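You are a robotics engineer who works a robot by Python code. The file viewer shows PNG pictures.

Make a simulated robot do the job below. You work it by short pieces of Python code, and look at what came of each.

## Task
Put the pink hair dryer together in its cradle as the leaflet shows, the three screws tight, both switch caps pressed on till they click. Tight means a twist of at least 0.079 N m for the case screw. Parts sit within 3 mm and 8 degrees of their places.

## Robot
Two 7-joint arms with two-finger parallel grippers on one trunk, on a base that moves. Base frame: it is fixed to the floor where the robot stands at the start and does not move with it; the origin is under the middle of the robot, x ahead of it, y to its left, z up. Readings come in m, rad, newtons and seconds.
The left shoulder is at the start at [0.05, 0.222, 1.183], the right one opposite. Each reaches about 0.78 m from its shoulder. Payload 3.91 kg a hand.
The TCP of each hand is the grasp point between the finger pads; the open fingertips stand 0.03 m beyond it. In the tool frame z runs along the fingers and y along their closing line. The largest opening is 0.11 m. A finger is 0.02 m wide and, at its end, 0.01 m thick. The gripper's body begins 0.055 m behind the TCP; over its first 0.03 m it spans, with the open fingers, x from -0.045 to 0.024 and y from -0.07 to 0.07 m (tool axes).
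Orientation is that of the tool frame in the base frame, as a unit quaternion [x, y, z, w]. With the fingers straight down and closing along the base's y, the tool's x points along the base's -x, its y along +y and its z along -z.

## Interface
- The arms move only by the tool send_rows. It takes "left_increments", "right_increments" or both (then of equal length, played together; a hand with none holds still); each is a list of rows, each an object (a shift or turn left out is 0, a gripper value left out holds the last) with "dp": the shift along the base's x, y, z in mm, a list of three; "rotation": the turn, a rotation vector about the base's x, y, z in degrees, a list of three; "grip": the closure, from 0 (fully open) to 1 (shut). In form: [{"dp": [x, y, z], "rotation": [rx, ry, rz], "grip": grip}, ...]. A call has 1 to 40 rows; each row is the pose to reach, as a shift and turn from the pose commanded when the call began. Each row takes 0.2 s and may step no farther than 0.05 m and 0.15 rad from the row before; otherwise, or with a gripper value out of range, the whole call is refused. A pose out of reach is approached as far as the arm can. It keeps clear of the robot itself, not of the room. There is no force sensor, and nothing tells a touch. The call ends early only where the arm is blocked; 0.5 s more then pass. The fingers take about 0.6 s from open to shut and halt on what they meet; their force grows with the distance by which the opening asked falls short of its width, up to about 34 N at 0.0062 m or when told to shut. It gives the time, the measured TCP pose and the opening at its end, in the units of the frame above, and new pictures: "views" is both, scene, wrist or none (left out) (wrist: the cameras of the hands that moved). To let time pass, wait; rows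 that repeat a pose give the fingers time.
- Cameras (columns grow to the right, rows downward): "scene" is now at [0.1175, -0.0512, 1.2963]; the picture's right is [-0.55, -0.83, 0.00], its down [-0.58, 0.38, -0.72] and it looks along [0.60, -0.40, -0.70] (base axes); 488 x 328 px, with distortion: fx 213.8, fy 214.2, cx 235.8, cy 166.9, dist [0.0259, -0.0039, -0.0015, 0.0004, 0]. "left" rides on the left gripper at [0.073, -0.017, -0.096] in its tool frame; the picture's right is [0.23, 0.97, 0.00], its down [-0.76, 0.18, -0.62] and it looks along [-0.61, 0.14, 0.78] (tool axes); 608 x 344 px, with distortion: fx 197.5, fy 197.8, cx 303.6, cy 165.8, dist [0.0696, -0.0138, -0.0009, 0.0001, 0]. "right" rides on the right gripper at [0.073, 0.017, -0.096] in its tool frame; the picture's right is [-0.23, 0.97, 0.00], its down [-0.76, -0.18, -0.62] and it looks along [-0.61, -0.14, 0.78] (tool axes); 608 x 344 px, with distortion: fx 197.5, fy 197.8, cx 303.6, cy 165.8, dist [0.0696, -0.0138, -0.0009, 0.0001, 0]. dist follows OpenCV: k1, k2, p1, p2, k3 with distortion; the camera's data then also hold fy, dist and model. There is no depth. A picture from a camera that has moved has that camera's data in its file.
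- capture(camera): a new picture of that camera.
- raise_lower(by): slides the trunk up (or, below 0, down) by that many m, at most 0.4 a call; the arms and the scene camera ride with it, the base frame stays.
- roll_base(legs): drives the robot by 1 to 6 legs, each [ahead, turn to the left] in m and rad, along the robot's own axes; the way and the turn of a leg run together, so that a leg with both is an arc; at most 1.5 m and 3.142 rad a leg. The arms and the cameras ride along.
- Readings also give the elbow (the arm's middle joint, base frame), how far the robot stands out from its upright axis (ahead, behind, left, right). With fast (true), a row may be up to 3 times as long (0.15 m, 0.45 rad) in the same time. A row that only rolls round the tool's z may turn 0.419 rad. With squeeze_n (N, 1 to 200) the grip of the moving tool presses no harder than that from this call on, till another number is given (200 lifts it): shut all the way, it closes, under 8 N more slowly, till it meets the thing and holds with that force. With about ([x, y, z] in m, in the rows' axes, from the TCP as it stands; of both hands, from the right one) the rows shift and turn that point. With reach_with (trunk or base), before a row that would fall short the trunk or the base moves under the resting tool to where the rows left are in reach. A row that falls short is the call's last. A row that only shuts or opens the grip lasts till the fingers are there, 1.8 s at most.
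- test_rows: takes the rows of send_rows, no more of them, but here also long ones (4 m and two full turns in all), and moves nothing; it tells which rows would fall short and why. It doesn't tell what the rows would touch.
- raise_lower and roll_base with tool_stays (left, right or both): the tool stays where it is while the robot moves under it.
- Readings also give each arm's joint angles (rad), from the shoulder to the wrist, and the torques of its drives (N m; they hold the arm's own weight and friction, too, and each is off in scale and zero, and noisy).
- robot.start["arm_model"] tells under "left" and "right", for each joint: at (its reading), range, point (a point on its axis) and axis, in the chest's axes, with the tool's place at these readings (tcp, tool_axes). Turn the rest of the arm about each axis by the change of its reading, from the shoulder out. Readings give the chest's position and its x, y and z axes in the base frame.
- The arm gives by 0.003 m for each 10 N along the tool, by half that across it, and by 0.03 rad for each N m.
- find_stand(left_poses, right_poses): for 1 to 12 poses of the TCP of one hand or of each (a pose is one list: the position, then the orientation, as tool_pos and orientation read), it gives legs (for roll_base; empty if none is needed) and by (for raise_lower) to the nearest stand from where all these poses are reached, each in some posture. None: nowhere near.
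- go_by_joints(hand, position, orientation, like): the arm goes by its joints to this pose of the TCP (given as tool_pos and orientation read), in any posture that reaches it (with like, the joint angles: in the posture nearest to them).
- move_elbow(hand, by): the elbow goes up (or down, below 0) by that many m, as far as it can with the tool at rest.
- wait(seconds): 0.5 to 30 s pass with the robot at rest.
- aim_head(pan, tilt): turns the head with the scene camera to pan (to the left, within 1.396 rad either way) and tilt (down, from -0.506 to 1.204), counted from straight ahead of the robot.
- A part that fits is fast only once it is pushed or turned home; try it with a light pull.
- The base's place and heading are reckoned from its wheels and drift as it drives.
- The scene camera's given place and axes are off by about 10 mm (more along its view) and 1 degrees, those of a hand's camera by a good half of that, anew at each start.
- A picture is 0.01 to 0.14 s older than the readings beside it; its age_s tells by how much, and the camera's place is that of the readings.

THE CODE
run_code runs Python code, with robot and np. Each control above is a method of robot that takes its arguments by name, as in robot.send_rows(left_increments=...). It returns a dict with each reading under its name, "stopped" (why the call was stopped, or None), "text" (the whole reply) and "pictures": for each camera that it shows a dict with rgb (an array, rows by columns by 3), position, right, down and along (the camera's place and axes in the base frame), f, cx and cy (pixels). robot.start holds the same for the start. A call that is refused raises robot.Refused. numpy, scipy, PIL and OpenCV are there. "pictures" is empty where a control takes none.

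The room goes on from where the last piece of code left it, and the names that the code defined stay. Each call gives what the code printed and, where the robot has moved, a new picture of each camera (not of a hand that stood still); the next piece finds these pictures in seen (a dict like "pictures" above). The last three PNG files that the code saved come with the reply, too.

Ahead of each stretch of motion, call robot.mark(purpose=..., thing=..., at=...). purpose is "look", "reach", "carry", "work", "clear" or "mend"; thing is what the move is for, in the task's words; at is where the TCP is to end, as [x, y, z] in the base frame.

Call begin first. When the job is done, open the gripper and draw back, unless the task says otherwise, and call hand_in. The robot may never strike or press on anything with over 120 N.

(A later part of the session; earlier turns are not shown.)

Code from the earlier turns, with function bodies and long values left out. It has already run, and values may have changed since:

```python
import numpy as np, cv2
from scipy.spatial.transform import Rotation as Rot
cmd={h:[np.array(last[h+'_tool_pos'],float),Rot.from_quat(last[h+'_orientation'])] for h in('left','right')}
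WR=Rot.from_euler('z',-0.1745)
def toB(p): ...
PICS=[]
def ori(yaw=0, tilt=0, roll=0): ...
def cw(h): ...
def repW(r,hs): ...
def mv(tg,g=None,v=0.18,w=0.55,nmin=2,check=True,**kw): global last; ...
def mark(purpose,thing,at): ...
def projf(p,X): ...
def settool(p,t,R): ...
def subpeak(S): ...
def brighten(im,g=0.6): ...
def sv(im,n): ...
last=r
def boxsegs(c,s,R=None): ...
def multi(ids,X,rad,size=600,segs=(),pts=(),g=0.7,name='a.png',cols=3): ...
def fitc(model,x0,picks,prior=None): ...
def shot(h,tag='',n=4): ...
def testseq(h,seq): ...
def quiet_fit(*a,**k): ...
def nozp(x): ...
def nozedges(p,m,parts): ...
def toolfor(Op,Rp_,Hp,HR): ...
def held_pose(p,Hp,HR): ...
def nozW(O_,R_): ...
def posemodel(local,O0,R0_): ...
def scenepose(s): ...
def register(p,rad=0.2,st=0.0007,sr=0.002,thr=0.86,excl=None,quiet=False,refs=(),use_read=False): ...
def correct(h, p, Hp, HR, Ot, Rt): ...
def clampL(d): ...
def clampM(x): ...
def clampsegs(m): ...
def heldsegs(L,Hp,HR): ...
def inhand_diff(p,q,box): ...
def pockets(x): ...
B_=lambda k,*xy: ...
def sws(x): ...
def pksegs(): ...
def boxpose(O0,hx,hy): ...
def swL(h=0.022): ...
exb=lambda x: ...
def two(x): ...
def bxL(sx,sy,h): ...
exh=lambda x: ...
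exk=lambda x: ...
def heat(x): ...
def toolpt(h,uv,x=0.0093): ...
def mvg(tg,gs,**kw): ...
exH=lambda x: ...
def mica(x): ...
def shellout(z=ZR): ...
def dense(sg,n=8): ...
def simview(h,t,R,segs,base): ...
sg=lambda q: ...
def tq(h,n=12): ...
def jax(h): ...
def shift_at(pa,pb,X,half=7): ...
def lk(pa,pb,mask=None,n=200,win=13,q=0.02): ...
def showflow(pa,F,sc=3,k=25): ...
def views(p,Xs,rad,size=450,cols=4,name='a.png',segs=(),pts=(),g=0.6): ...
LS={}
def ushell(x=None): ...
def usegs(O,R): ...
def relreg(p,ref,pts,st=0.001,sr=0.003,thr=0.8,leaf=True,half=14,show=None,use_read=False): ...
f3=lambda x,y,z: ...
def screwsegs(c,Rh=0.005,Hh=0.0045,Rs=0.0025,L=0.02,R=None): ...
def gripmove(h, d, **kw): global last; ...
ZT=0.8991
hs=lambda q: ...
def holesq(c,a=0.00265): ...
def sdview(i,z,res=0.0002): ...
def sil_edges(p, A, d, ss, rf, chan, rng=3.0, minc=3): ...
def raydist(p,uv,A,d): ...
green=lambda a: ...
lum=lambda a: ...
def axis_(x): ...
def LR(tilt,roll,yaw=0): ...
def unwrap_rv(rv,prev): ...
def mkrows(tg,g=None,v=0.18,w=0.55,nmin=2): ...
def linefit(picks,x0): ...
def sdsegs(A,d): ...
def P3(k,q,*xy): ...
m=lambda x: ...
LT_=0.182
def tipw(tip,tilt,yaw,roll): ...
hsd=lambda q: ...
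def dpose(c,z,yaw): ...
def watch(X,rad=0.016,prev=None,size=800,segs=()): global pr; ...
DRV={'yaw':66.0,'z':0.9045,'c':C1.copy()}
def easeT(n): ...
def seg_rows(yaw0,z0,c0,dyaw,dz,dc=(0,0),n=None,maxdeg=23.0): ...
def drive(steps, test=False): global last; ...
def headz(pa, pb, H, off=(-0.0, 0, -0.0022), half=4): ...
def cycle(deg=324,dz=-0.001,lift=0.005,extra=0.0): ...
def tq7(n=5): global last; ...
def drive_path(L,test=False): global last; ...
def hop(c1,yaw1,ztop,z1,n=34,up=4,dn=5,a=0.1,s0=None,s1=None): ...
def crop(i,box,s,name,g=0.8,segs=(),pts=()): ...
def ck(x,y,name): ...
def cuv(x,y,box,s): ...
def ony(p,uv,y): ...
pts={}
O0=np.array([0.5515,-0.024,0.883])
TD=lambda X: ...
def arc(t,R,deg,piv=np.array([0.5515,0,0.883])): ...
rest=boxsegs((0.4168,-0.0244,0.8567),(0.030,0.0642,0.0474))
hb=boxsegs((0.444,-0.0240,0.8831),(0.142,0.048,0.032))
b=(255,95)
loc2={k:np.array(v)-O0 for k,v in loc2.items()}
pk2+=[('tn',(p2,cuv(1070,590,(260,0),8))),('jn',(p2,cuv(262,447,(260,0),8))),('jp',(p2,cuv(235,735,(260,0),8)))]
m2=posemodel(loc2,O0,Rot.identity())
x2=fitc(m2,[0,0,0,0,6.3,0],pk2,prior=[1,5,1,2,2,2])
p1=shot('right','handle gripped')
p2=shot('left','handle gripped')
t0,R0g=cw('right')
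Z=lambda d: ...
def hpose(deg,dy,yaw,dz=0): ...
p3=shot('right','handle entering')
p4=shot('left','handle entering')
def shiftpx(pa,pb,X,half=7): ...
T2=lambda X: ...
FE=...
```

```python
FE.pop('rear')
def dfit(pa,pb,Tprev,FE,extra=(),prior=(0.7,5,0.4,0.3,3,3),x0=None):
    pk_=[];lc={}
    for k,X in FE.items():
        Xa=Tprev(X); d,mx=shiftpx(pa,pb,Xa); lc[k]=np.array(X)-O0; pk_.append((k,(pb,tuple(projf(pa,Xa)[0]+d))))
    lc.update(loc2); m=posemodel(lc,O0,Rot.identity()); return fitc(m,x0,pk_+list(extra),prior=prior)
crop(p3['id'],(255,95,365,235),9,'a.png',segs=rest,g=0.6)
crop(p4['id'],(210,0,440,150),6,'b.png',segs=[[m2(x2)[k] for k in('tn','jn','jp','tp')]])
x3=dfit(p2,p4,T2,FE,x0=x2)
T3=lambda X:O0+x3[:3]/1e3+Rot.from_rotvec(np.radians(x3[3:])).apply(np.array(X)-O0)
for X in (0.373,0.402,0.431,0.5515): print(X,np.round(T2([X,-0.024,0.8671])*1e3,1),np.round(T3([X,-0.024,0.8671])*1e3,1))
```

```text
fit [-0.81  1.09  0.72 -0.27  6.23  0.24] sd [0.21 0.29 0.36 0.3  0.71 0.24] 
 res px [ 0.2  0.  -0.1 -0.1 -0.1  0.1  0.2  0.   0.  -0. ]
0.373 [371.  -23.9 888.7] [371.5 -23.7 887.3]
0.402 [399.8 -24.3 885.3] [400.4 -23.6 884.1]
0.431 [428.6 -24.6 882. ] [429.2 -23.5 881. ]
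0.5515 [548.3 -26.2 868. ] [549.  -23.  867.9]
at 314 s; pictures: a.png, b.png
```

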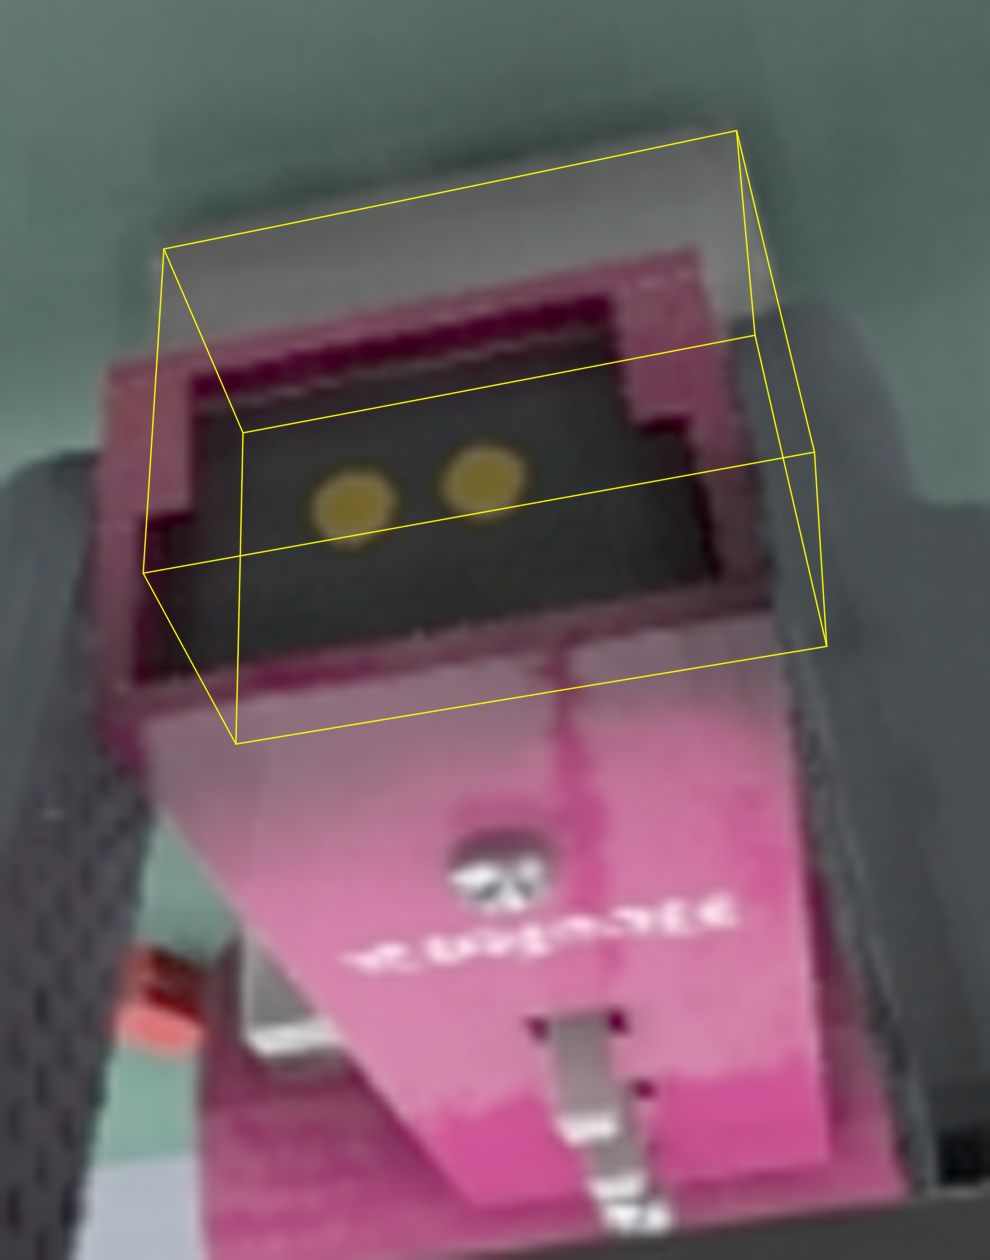

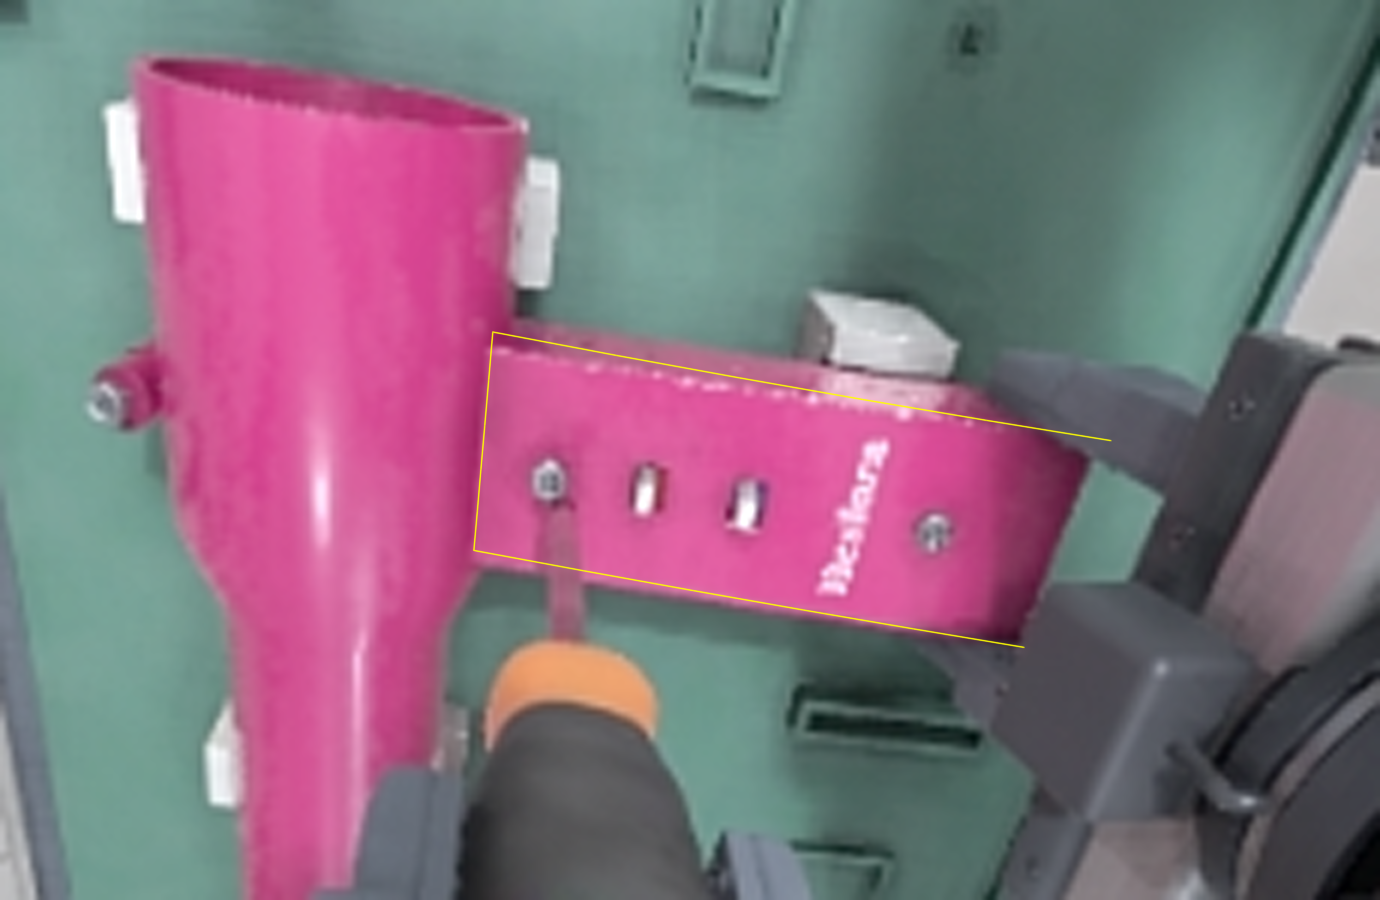

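```python
mv({'right':[hpose(0.7,0.0,0.35),hpose(1.7,0.0,0.55)]},v=0.004,w=0.03,nmin=6)
p5=shot('right','handle entering 2'); p6=shot('left','handle entering 2'); settool(p6,*p2['T'])
x4=dfit(p4,p6,T3,FE,x0=x3)
mkT=lambda x:(lambda X:O0+x[:3]/1e3+Rot.from_rotvec(np.radians(x[3:])).apply(np.array(X)-O0))
T4=mkT(x4)
for X in (0.373,0.402,0.431,0.5515): print(X,np.round(T3([X,-0.024,0.8671])*1e3,1),np.round(T4([X,-0.024,0.8671])*1e3,1))
crop(p6['id'],(210,0,440,150),6,'b.png')
```

```text
t 315.4 stopped None
  right [ 0.3783 -0.0225  0.9169] err mm [0.1 2.2 0.4] deg [-0.23  0.27 -0.19] w 0.0478 
    q [1.382, 0.339, -1.728, 2.206, 1.049, -1.588, 1.89] tq [10.95, -0.74, 5.93, 0.78, -0.48, -0.04, 0.0]
pic 168 right handle entering 2
pic 169 left handle entering 2
fit [-1.23  0.04  0.76 -0.27  4.61 -0.22] sd [0.2  0.29 0.37 0.3  0.66 0.23] 
 res px [-0.  -0.1  0.1 -0.  -0.2  0.1  0.   0.   0.  -0. ]
0.373 [371.5 -23.7 887.3] [371.1 -23.3 882.3]
0.402 [400.4 -23.6 884.1] [400.  -23.4 879.9]
0.431 [429.2 -23.5 881. ] [428.9 -23.6 877.6]
0.5515 [549.  -23.  867.9] [549.  -24.  867.9]
at 315 s; pictures: scene, right, b.png
```

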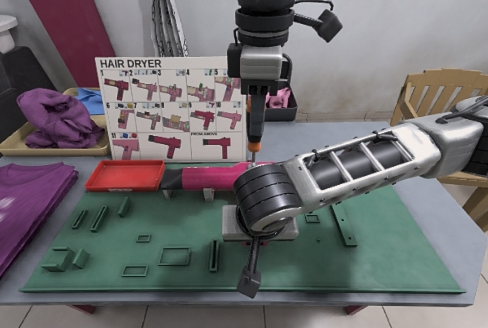

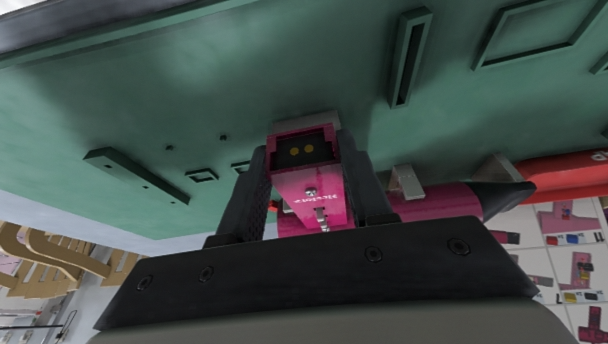

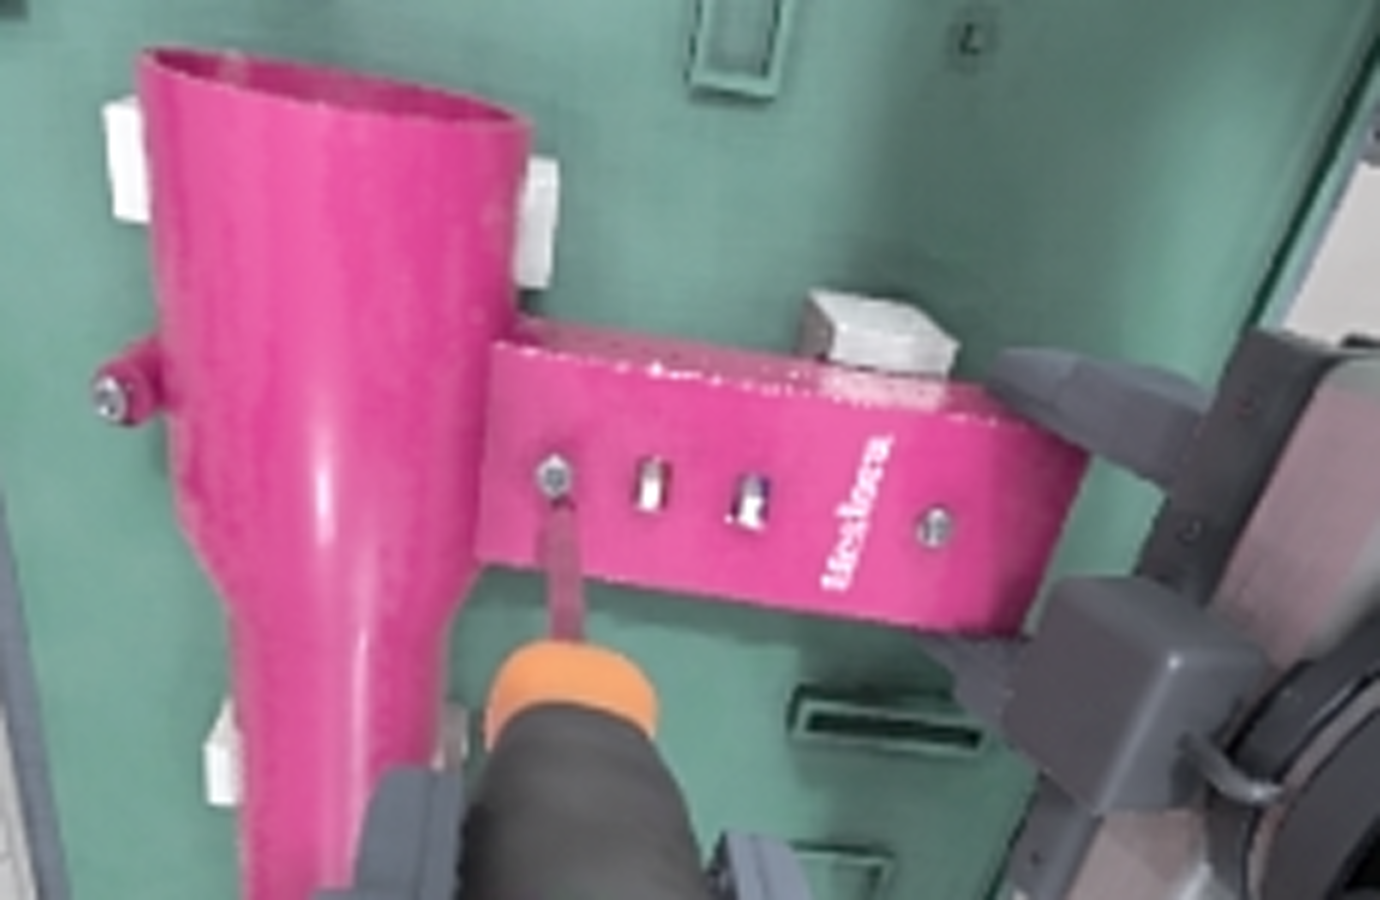

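```python
mv({'right':[hpose(4.0,-0.0002,0.55),hpose(6.5,-0.0002,0.55)]},v=0.012,w=0.08,nmin=6)
p7=shot('right','handle down'); p8=shot('left','handle down'); settool(p8,*p2['T'])
FE0=FE
x5=dfit(p6,p8,T4,FE,x0=x4,prior=(0.7,5,0.4,0.3,6,3))
T5=mkT(x5)
for X in (0.373,0.402,0.431,0.5515): print(X,np.round(T5([X,-0.024,0.8671])*1e3,1))
hb=boxsegs((0.444,-0.0240,0.8831),(0.142,0.048,0.032))
crop(p7['id'],(255,95,365,235),7,'a.png',segs=rest+hb,g=0.6)
crop(p8['id'],(210,0,440,150),6,'b.png',segs=hb[1:2],pts=[pts['h1'],pts['h2'],pts['lug'],LS['blue'],LS['red']])
```

```text
t 317.3 stopped None
  right [ 0.3762 -0.0247  0.9024] err mm [0.1 0.2 0.5] deg [-0.06  0.44 -0.23] w 0.0478 
    q [1.356, 0.321, -1.794, 2.231, 0.909, -1.604, 1.957] tq [10.51, -0.61, 5.54, 1.5, -0.65, -0.12, 0.03]
pic 170 right handle down
pic 171 left handle down
fit [-0.97 -1.19  0.81 -0.28 -0.62 -0.51] sd [0.2  0.3  0.38 0.3  0.62 0.22] 
 res px [ 0.3 -0.2 -0.2  0.1 -0.3  0.3  0.1 -0.4  0.1  0. ]
0.373 [372.2 -23.7 866. ]
0.402 [401.2 -23.9 866.3]
0.431 [430.2 -24.2 866.6]
0.5515 [550.7 -25.3 867.9]
at 317 s; pictures: scene, right, a.png, b.png
```

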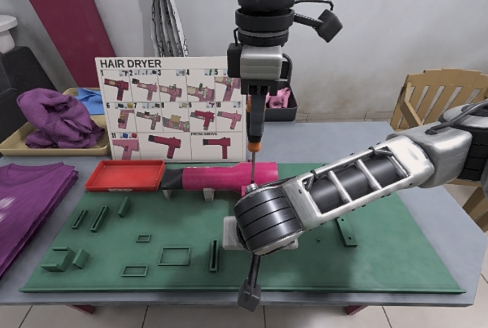

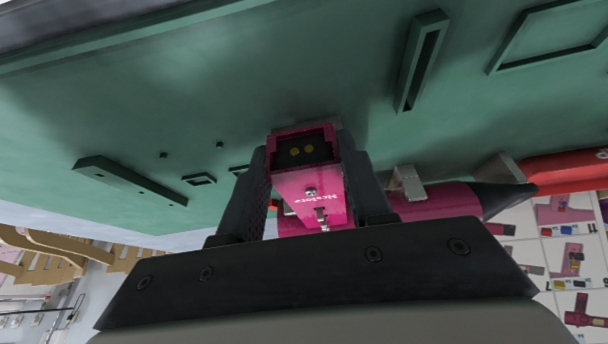

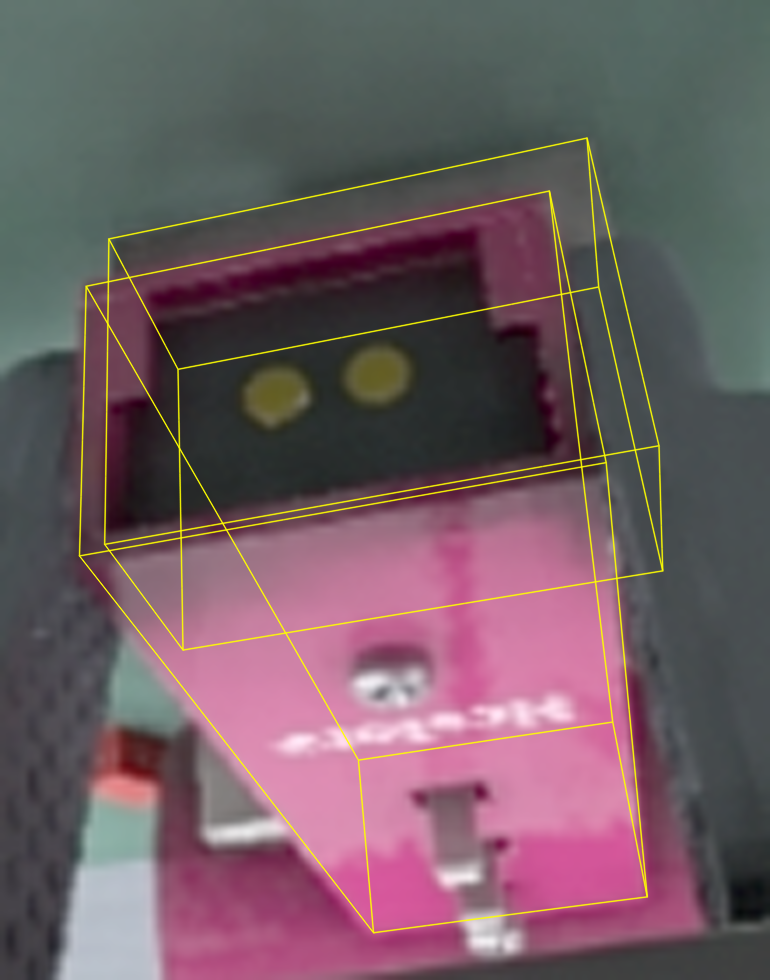

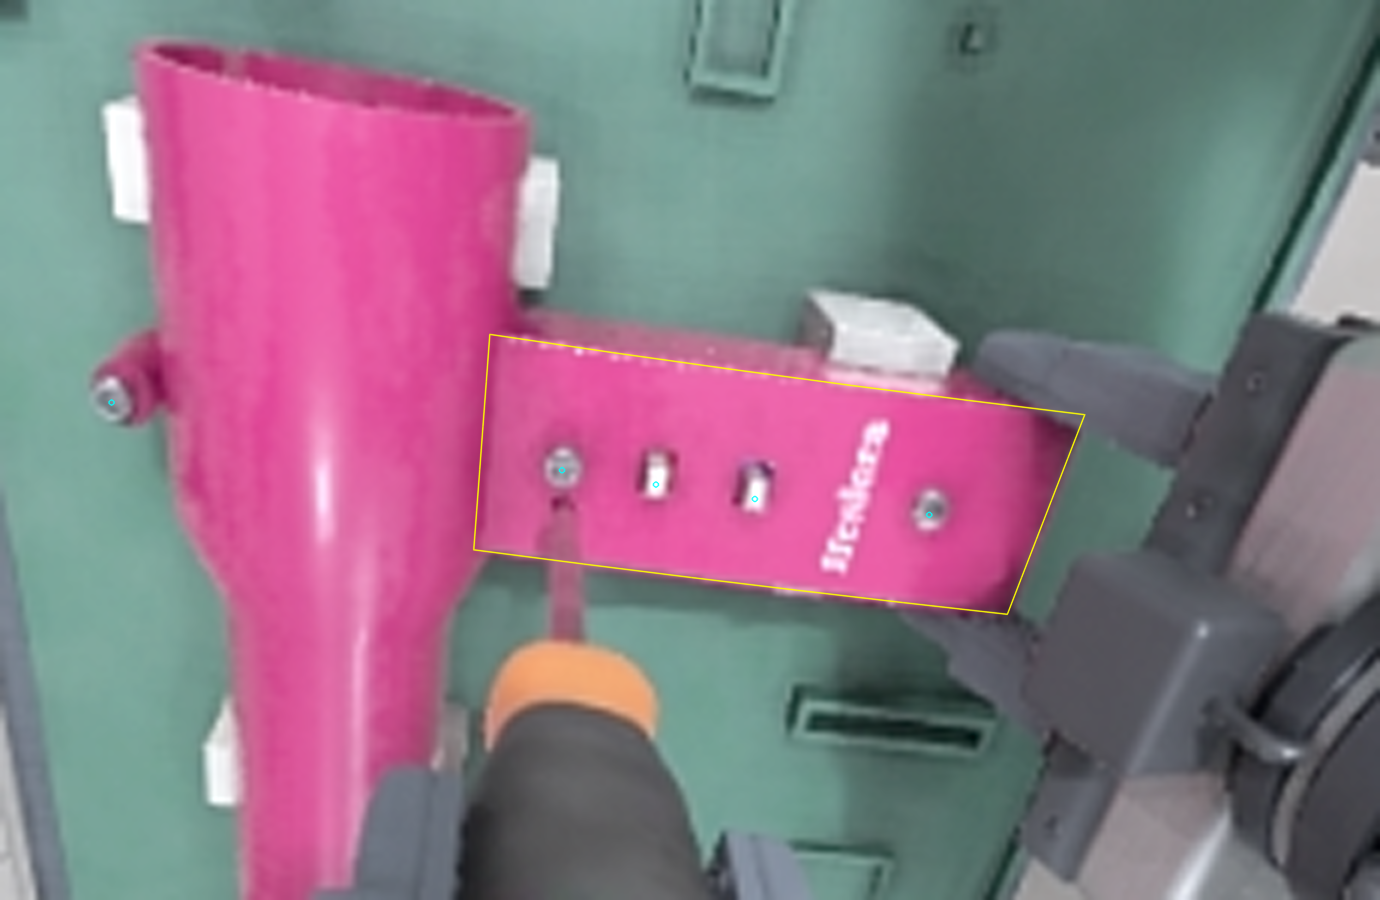

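```python
PR=p7
c2=np.array([0.4955,-0.0254])
mark('reach','second case screw',[*c2,0.9045+LT_])
L=[(84,DRV['z']+(0.9045-DRV['z'])*s,DRV['c']+(c2-DRV['c'])*min(1,2*s)) for s in (0.08,0.27,0.5,0.68,0.8,0.89,0.96,1.0)]
drive_path(L)
H2=np.array([0.4955,-0.0247,0.9084])
i0=watch(H2,0.022,prev=p7['id'],size=700)
pl=shot('left','driver in h2'); register(pl,rad=0.3); multi([p8['id'],pl['id']],H2,0.02,700,name='b.png')
```

```text
t 319.1 stopped None
  left [ 0.4938 -0.0262  1.088 ] err mm [-1.7 -0.8  1.5] deg [0.4  0.1  0.15] w 0.0314 
    q [2.203, 0.047, -2.065, 1.463, 2.281, -1.281, 2.608] tq [10.19, 1.52, 3.57, -3.85, 0.15, -0.22, -0.02]
pic 172 right watch
pic 173 left driver in h2
reg 173 n 17 103 med 0.43 0.18 T-cmd mm [-0.08 -0.41  1.77] deg [0.31 0.07 0.15]
at 319 s; pictures: scene, left, a.png, b.png
```

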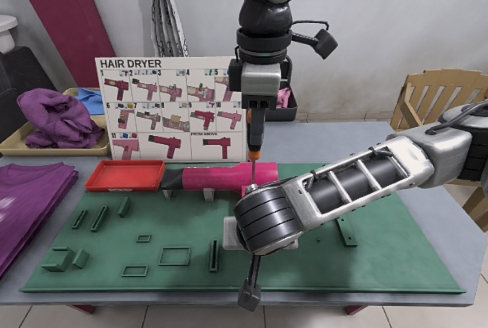

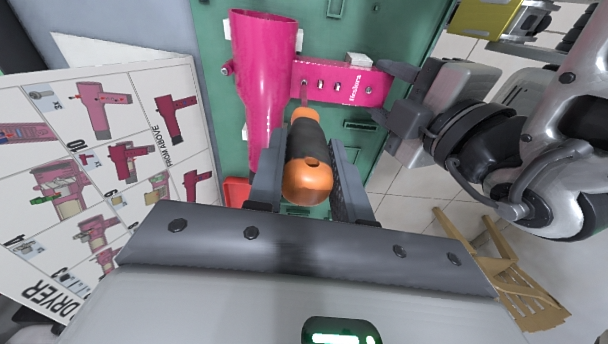

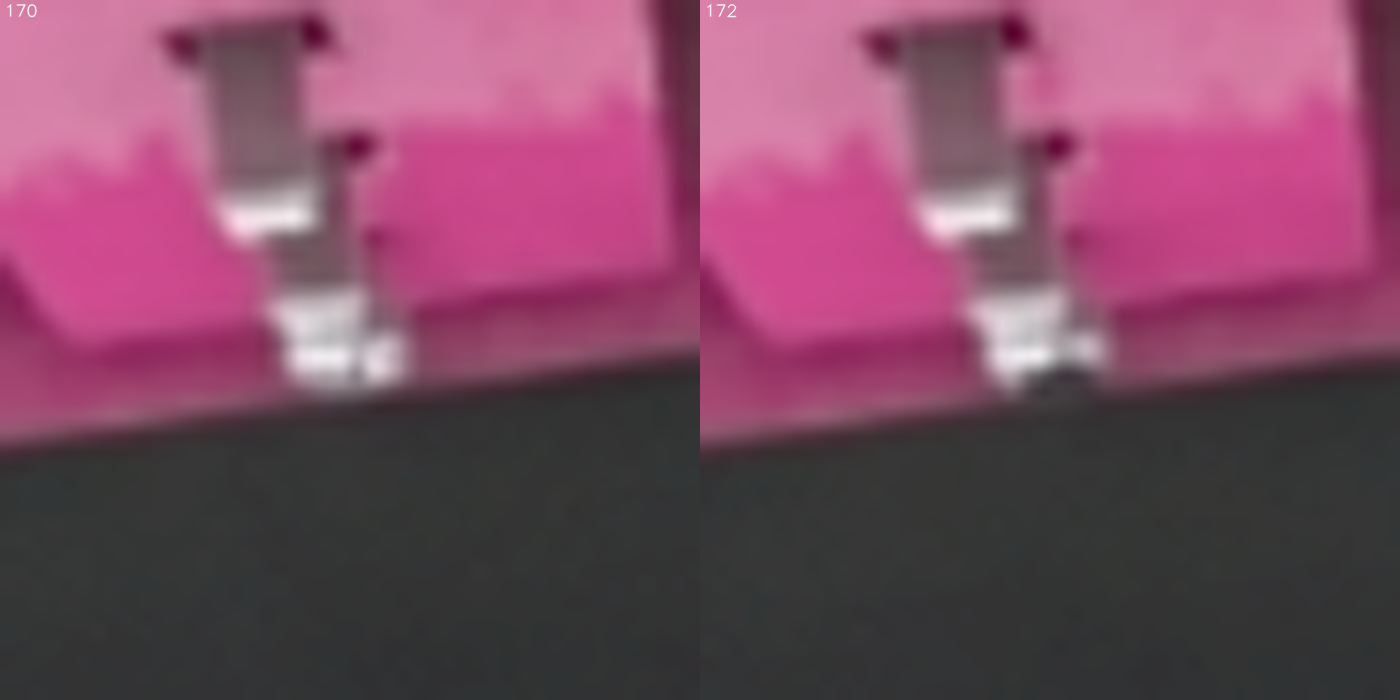

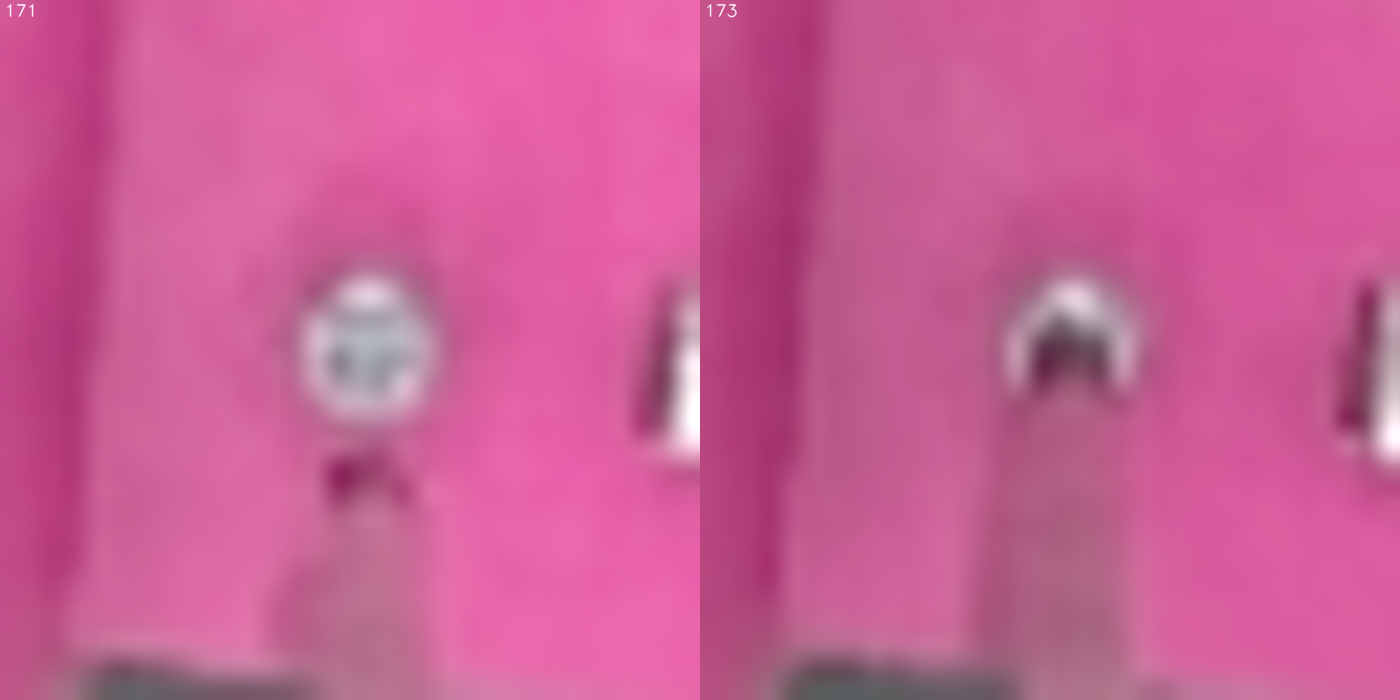

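```python
mark('work','second case screw: drive it in',[*c2,0.9+LT_])
drive([(-324,-0.0009)])
i1=watch(H2,0.022,prev=i0,size=700); print(last['text'].split('left joints allow')[1][:60])
print(headz(PICS[i0],PICS[i1],H2+[-0.0035,0.0035,0.0005],half=3))
```

```text
t 322.5 stopped None
  left [ 0.4956 -0.0243  1.0858] err mm [0.1 1.1 0.2] deg [ 0.41  0.06 -0.05] w 0.0314 
    q [1.759, 0.147, -1.496, 1.47, 1.747, -1.695, -2.854] tq [10.12, -0.11, 4.52, -0.65, 0.34, -0.22, -0.05]
pic 174 right watch
 a turn about the tool's z of: [0.175, -6.283]
trunk travel 
(np.float64(-0.8), np.float64(0.94))
at 323 s; pictures: scene, left, a.png
```

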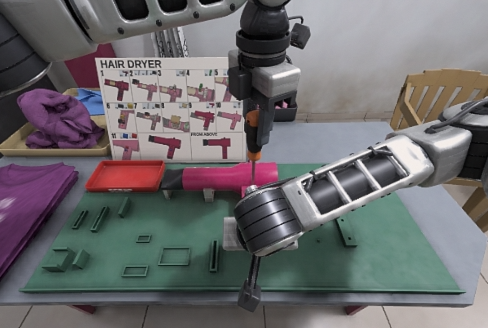

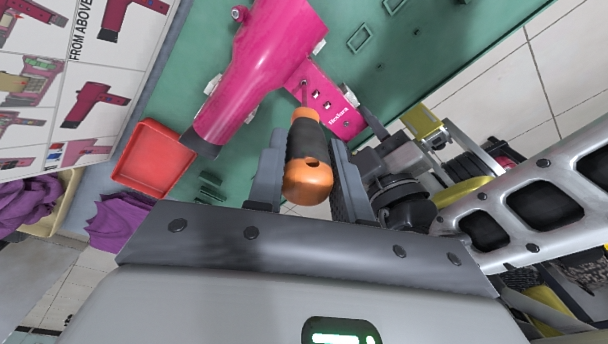

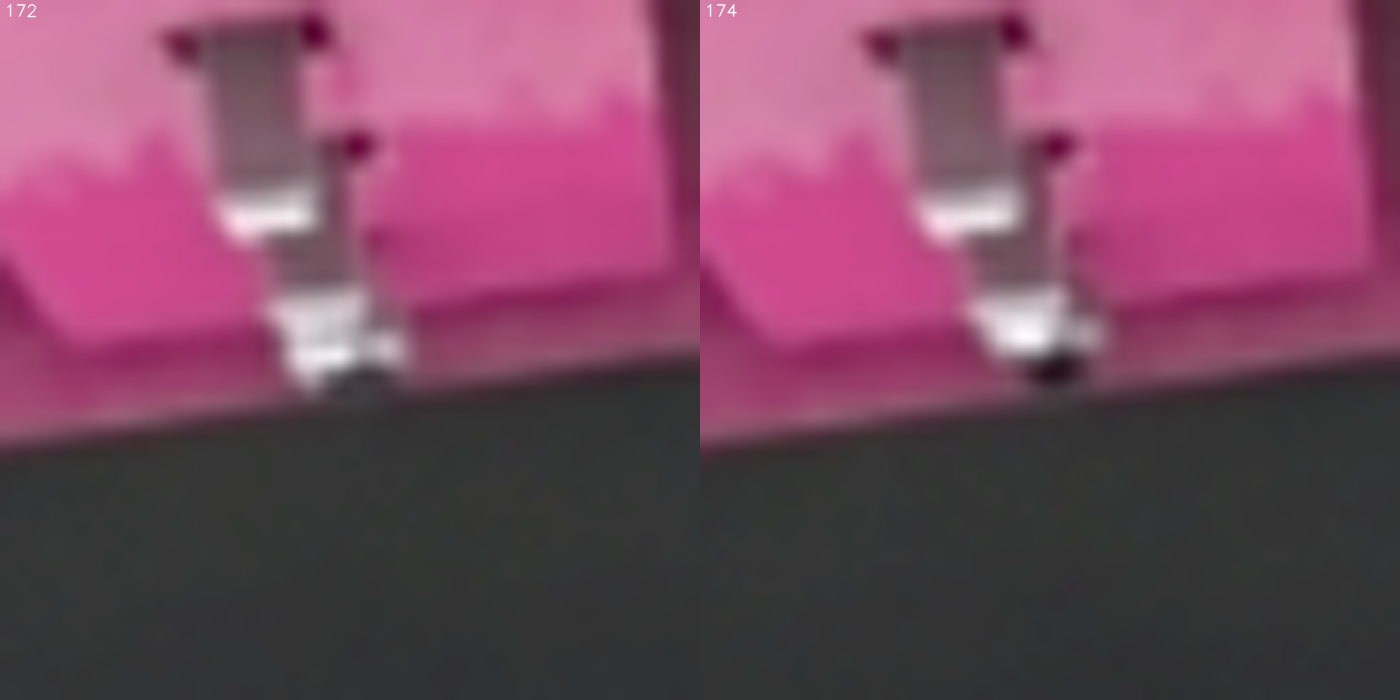

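```python
cycle(324,-0.0009); print(last['left_joint torques'][6])
if not last['stopped'] and last['left_joint torques'][6]>-0.11:
    cycle(324,-0.0009)
i2=watch(H2,0.022,prev=i1,size=700)
```

```text
t 330.0 stopped None
  left [ 0.4944 -0.0253  1.086 ] err mm [-1.1  0.1  1.3] deg [ 0.36 -0.04 -0.05] w 0.0314 
    q [1.768, 0.148, -1.511, 1.475, 1.754, -1.681, -2.85] tq [10.34, 0.16, 4.86, -1.33, 0.25, -0.13, 0.02]
0.02
t 337.5 stopped None
  left [ 0.4954 -0.026   1.0842] err mm [-0.1 -0.6  0.4] deg [-0.1  -0.21  0.11] w 0.0314 
    q [1.763, 0.152, -1.504, 1.478, 1.749, -1.679, -2.847] tq [11.17, 0.22, 5.04, -1.5, 0.41, -0.69, -0.05]
pic 175 right watch
at 337 s; pictures: scene, a.png
```

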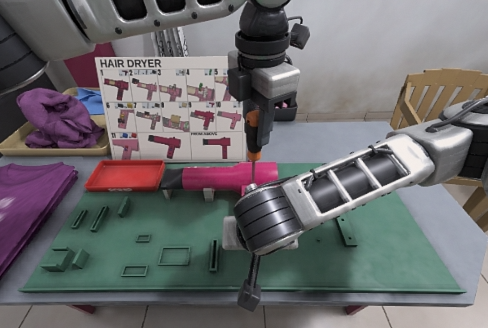

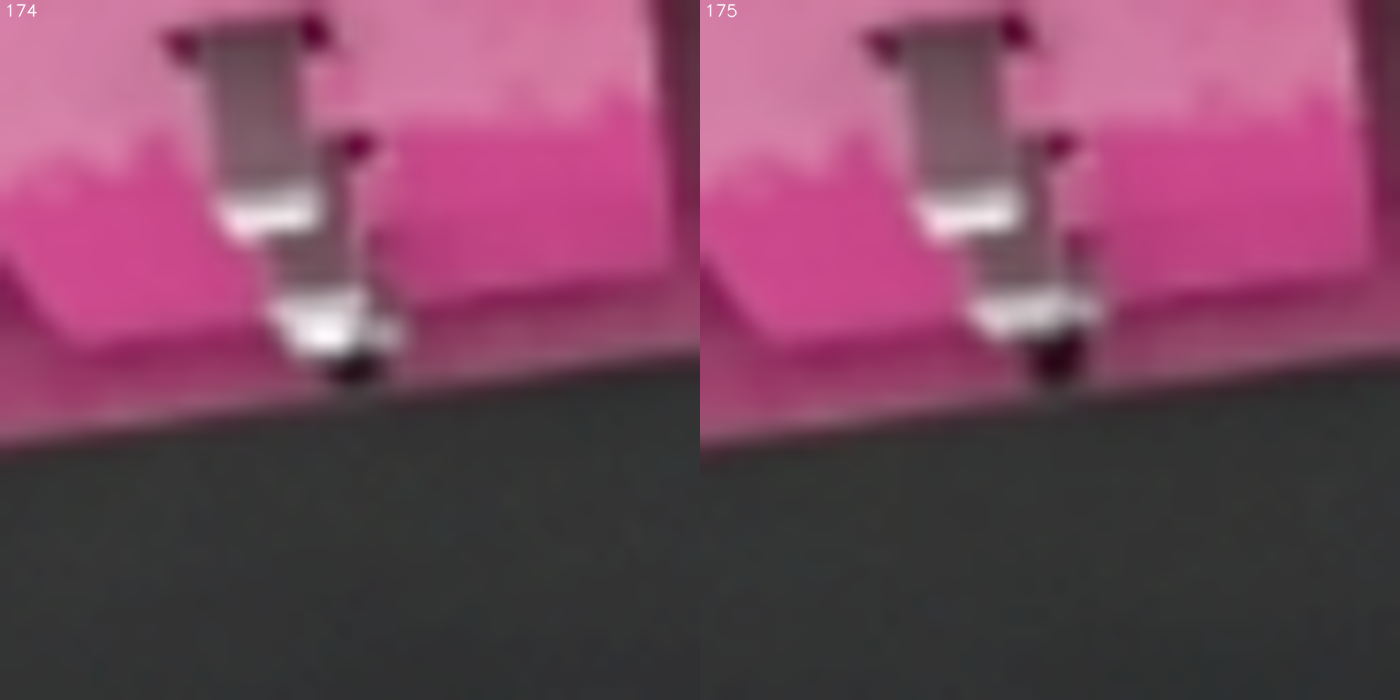

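```python
pl2=shot('left','h2 after 3'); register(pl2,rad=0.3,use_read=True)
ims=[cv2.resize(brighten(PICS[i]['rgb'],0.8)[70:220,255:355],None,fx=5,fy=5,interpolation=cv2.INTER_CUBIC) for i in (147,173,pl2['id'])]
sv(np.hstack(ims),'a.png')
def boxshift(pa,pb,x,y,hx,hy,s=4):
    f=lambda a:cv2.resize(a.astype(np.float32),None,fx=4,fy=4,interpolation=cv2.INTER_CUBIC)
    A=f(pa['rgb'][y-hy:y+hy+1,x-hx:x+hx+1]); B=f(pb['rgb'][y-hy-s:y+hy+1+s,x-hx-s:x+hx+1+s])
    k,mx=subpeak(cv2.matchTemplate(B,A,cv2.TM_CCOEFF_NORMED)); return np.round((np.array(k)-4*s)/4,2),round(mx,2)
for i in (144,147,156,159,173):
    print(i,boxshift(PICS[i],pl2,306,176,26,26),boxshift(PICS[i],pl2,305,117,11,6))
```

```text
pic 176 left h2 after 3
reg 176 n 17 52 med 0.48 0.15 T-cmd mm [-0.15 -0.68  0.81] deg [-0.11 -0.25  0.12]
144 (array([1.53, 0.62], dtype=float32), 0.86) (array([-0.45,  0.95], dtype=float32), 0.93)
147 (array([1.51, 0.61], dtype=float32), 0.86) (array([-0.41,  0.94], dtype=float32), 0.92)
156 (array([0.17, 1.59], dtype=float32), 0.68) (array([-0.46,  0.95], dtype=float32), 0.91)
159 (array([0.36, 0.25], dtype=float32), 0.92) (array([-0.36,  1.08], dtype=float32), 0.97)
173 (array([0.33, 0.29], dtype=float32), 0.92) (array([-0.37,  1.09], dtype=float32), 0.97)
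at 337 s; pictures: a.png
```

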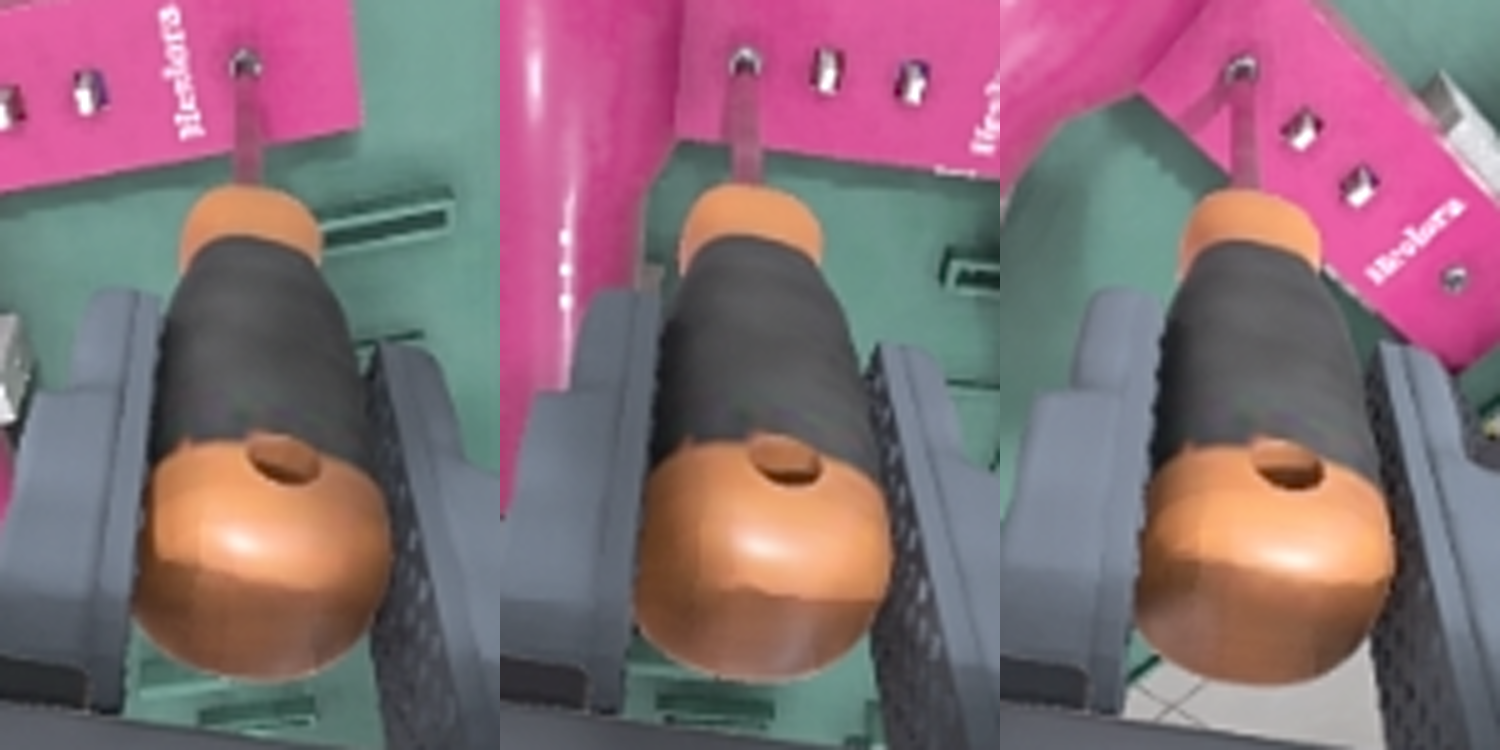

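```python
drive([(0,0.007,{'n':4})])
pl3=shot('left','h2 lifted'); register(pl3,rad=0.3,use_read=True)
for i in (173,pl2['id']): print(i,boxshift(PICS[i],pl3,306,176,26,26),boxshift(PICS[i],pl3,305,117,11,6))
ims=[cv2.resize(brighten(PICS[i]['rgb'],0.8)[70:130,285:325],None,fx=12,fy=12,interpolation=cv2.INTER_CUBIC) for i in (171,pl2['id'],pl3['id'])]
sv(np.hstack(ims),'b.png')
i3=watch(H2,0.022,prev=i2,size=500)
q=dict(pl3); settool(q,np.zeros(3),Rot.identity())
for z in (-0.02,0.065,0.182):
    u=projf(q,np.array([0,0,z]))[0]; print(z,u,[np.round(projf(q,np.array([0,0,z])+d)[0]-u,2) for d in np.eye(3)*1e-3])
```

```text
t 338.6 stopped None
  left [ 0.4955 -0.025   1.0903] err mm [-0.   0.4 -0.5] deg [0.56 0.12 0.36] w 0.0314 
    q [1.773, 0.143, -1.497, 1.459, 1.763, -1.703, -2.85] tq [11.91, 0.16, 5.39, -1.62, 0.05, -0.09, -0.02]
pic 177 left h2 lifted
reg 177 n 18 51 med 0.39 0.17 T-cmd mm [-0.74 -0.2   0.16] deg [0.51 0.11 0.3 ]
173 (array([0.32, 0.12], dtype=float32), 0.91) (array([-0.36,  1.08], dtype=float32), 0.97)
176 (array([-0.  , -0.14], dtype=float32), 0.99) (array([0.01, 0.  ], dtype=float32), 1.0)
pic 178 right watch
-0.02 [307.7627 189.0862] [array([ 0.42, -1.18]), array([1.66, 0.26]), array([-0.05, -1.23])]
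0.065 [305.1412 122.0211] [array([ 0.26, -0.99]), array([1.06, 0.22]), array([-0.02, -0.5 ])]
0.182 [303.6048  82.0638] [array([ 0.17, -0.76]), array([0.71, 0.18]), array([-0.01, -0.23])]
at 339 s; pictures: scene, left, b.png, a.png
```

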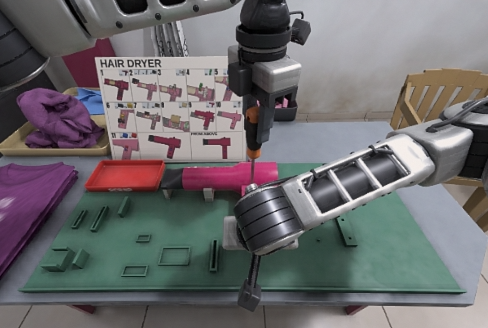

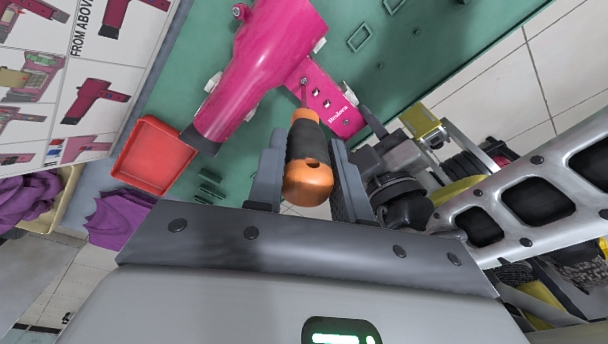

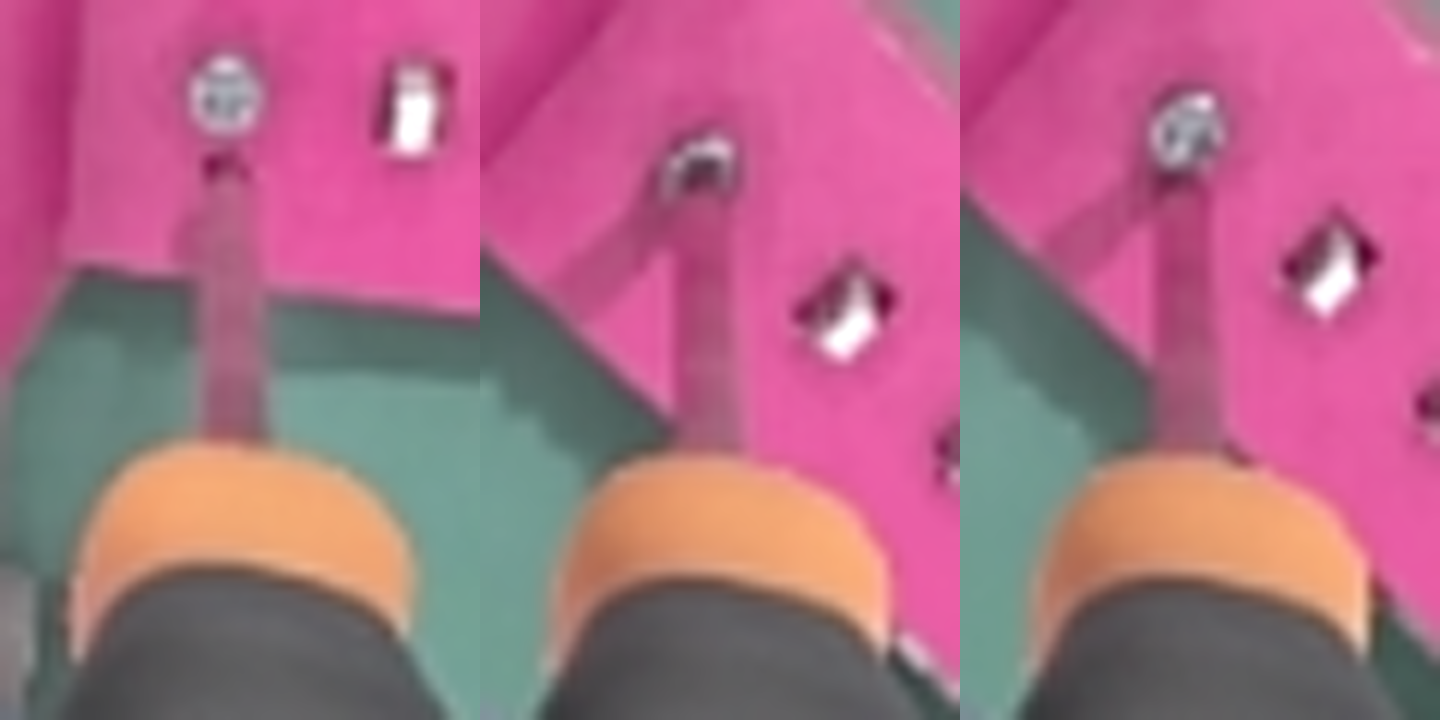

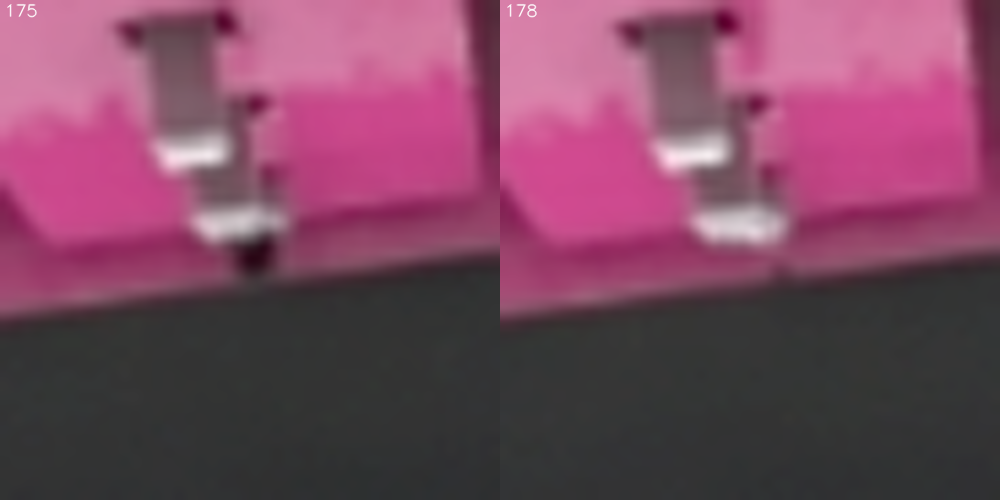

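```python
ECC=np.array([-0.0021,0,0])
def dpose(c,z,yaw): return (np.array([c[0],c[1],z+LT_])-ori(yaw).apply(ECC),ori(yaw))
def set_ecc(e):
    global ECC
    t,R=cw('left'); ECC=np.array(e,float); DRV['c']=(t+R.apply(ECC))[:2]
def drive_path(L,test=False):
    global last
    t0_=cw('left')[0]
    rows=[{'dp':(WR.apply(dpose(cc,zz,yy)[0]-t0_)*1000).tolist(),'rotation':[0,0,float(yy-DRV['yaw'])]} for yy,zz,cc in L]
    t=robot.test_rows(left_increments=rows)['text']
    if test or 'short' in t: print(len(rows),t); return
    r=robot.send_rows(left_increments=rows); last=r
    y,z,c=L[-1]; DRV.update(yaw=y,z=z,c=np.array(c)); t_,R_=dpose(c,z,y); cmd['left']=[toB(t_),WR*R_]; repW(r,('left',))
    if r['stopped'] or 'short' in r['text']: print(r['text'])
    return r
def drive(steps,test=False):
    y,z,c=DRV['yaw'],DRV['z'],DRV['c']; L=[]
    for st in steps:
        o=st[2] if len(st)>2 else {}
        L+=seg_rows(y,z,c,st[0],st[1],**o); y,z,c=L[-1]
    return drive_path(L,test)
set_ecc([-0.0021,0,0]); print(DRV)
try: drive([(324,0,{'dc':c2-DRV['c']})])
except Exception as e: print('ERR',e)
print(DRV)
pl4=shot('left','h2 rewound'); register(pl4,rad=0.3,use_read=True)
ims=[cv2.resize(brighten(PICS[i]['rgb'],0.8)[70:130,285:325],None,fx=12,fy=12,interpolation=cv2.INTER_CUBIC) for i in (171,pl3['id'],pl4['id'])]
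sv(np.hstack(ims),'b.png')
i4=watch(H2,0.022,prev=i3,size=500)
```

```text
{'yaw': np.float64(-240.0), 'z': np.float64(0.9087999999999999), 'c': array([ 0.4945, -0.0236])}
t 342.0 stopped None
  left [ 0.4954 -0.0273  1.0907] err mm [ 0.1  0.2 -0.1] deg [ 0.16  0.01 -0.01] w 0.0314 
    q [2.211, 0.044, -2.066, 1.459, 2.293, -1.279, 2.602] tq [11.32, 2.52, 3.89, -3.97, -0.02, -0.08, -0.03]
{'yaw': np.float64(84.0), 'z': np.float64(0.9087999999999999), 'c': array([ 0.4955, -0.0254])}
pic 179 left h2 rewound
reg 179 n 18 98 med 0.63 0.16 T-cmd mm [-0.46 -0.56  0.32] deg [ 0.11  0.16 -0.01]
pic 180 right watch
at 342 s; pictures: scene, left, b.png, a.png
```

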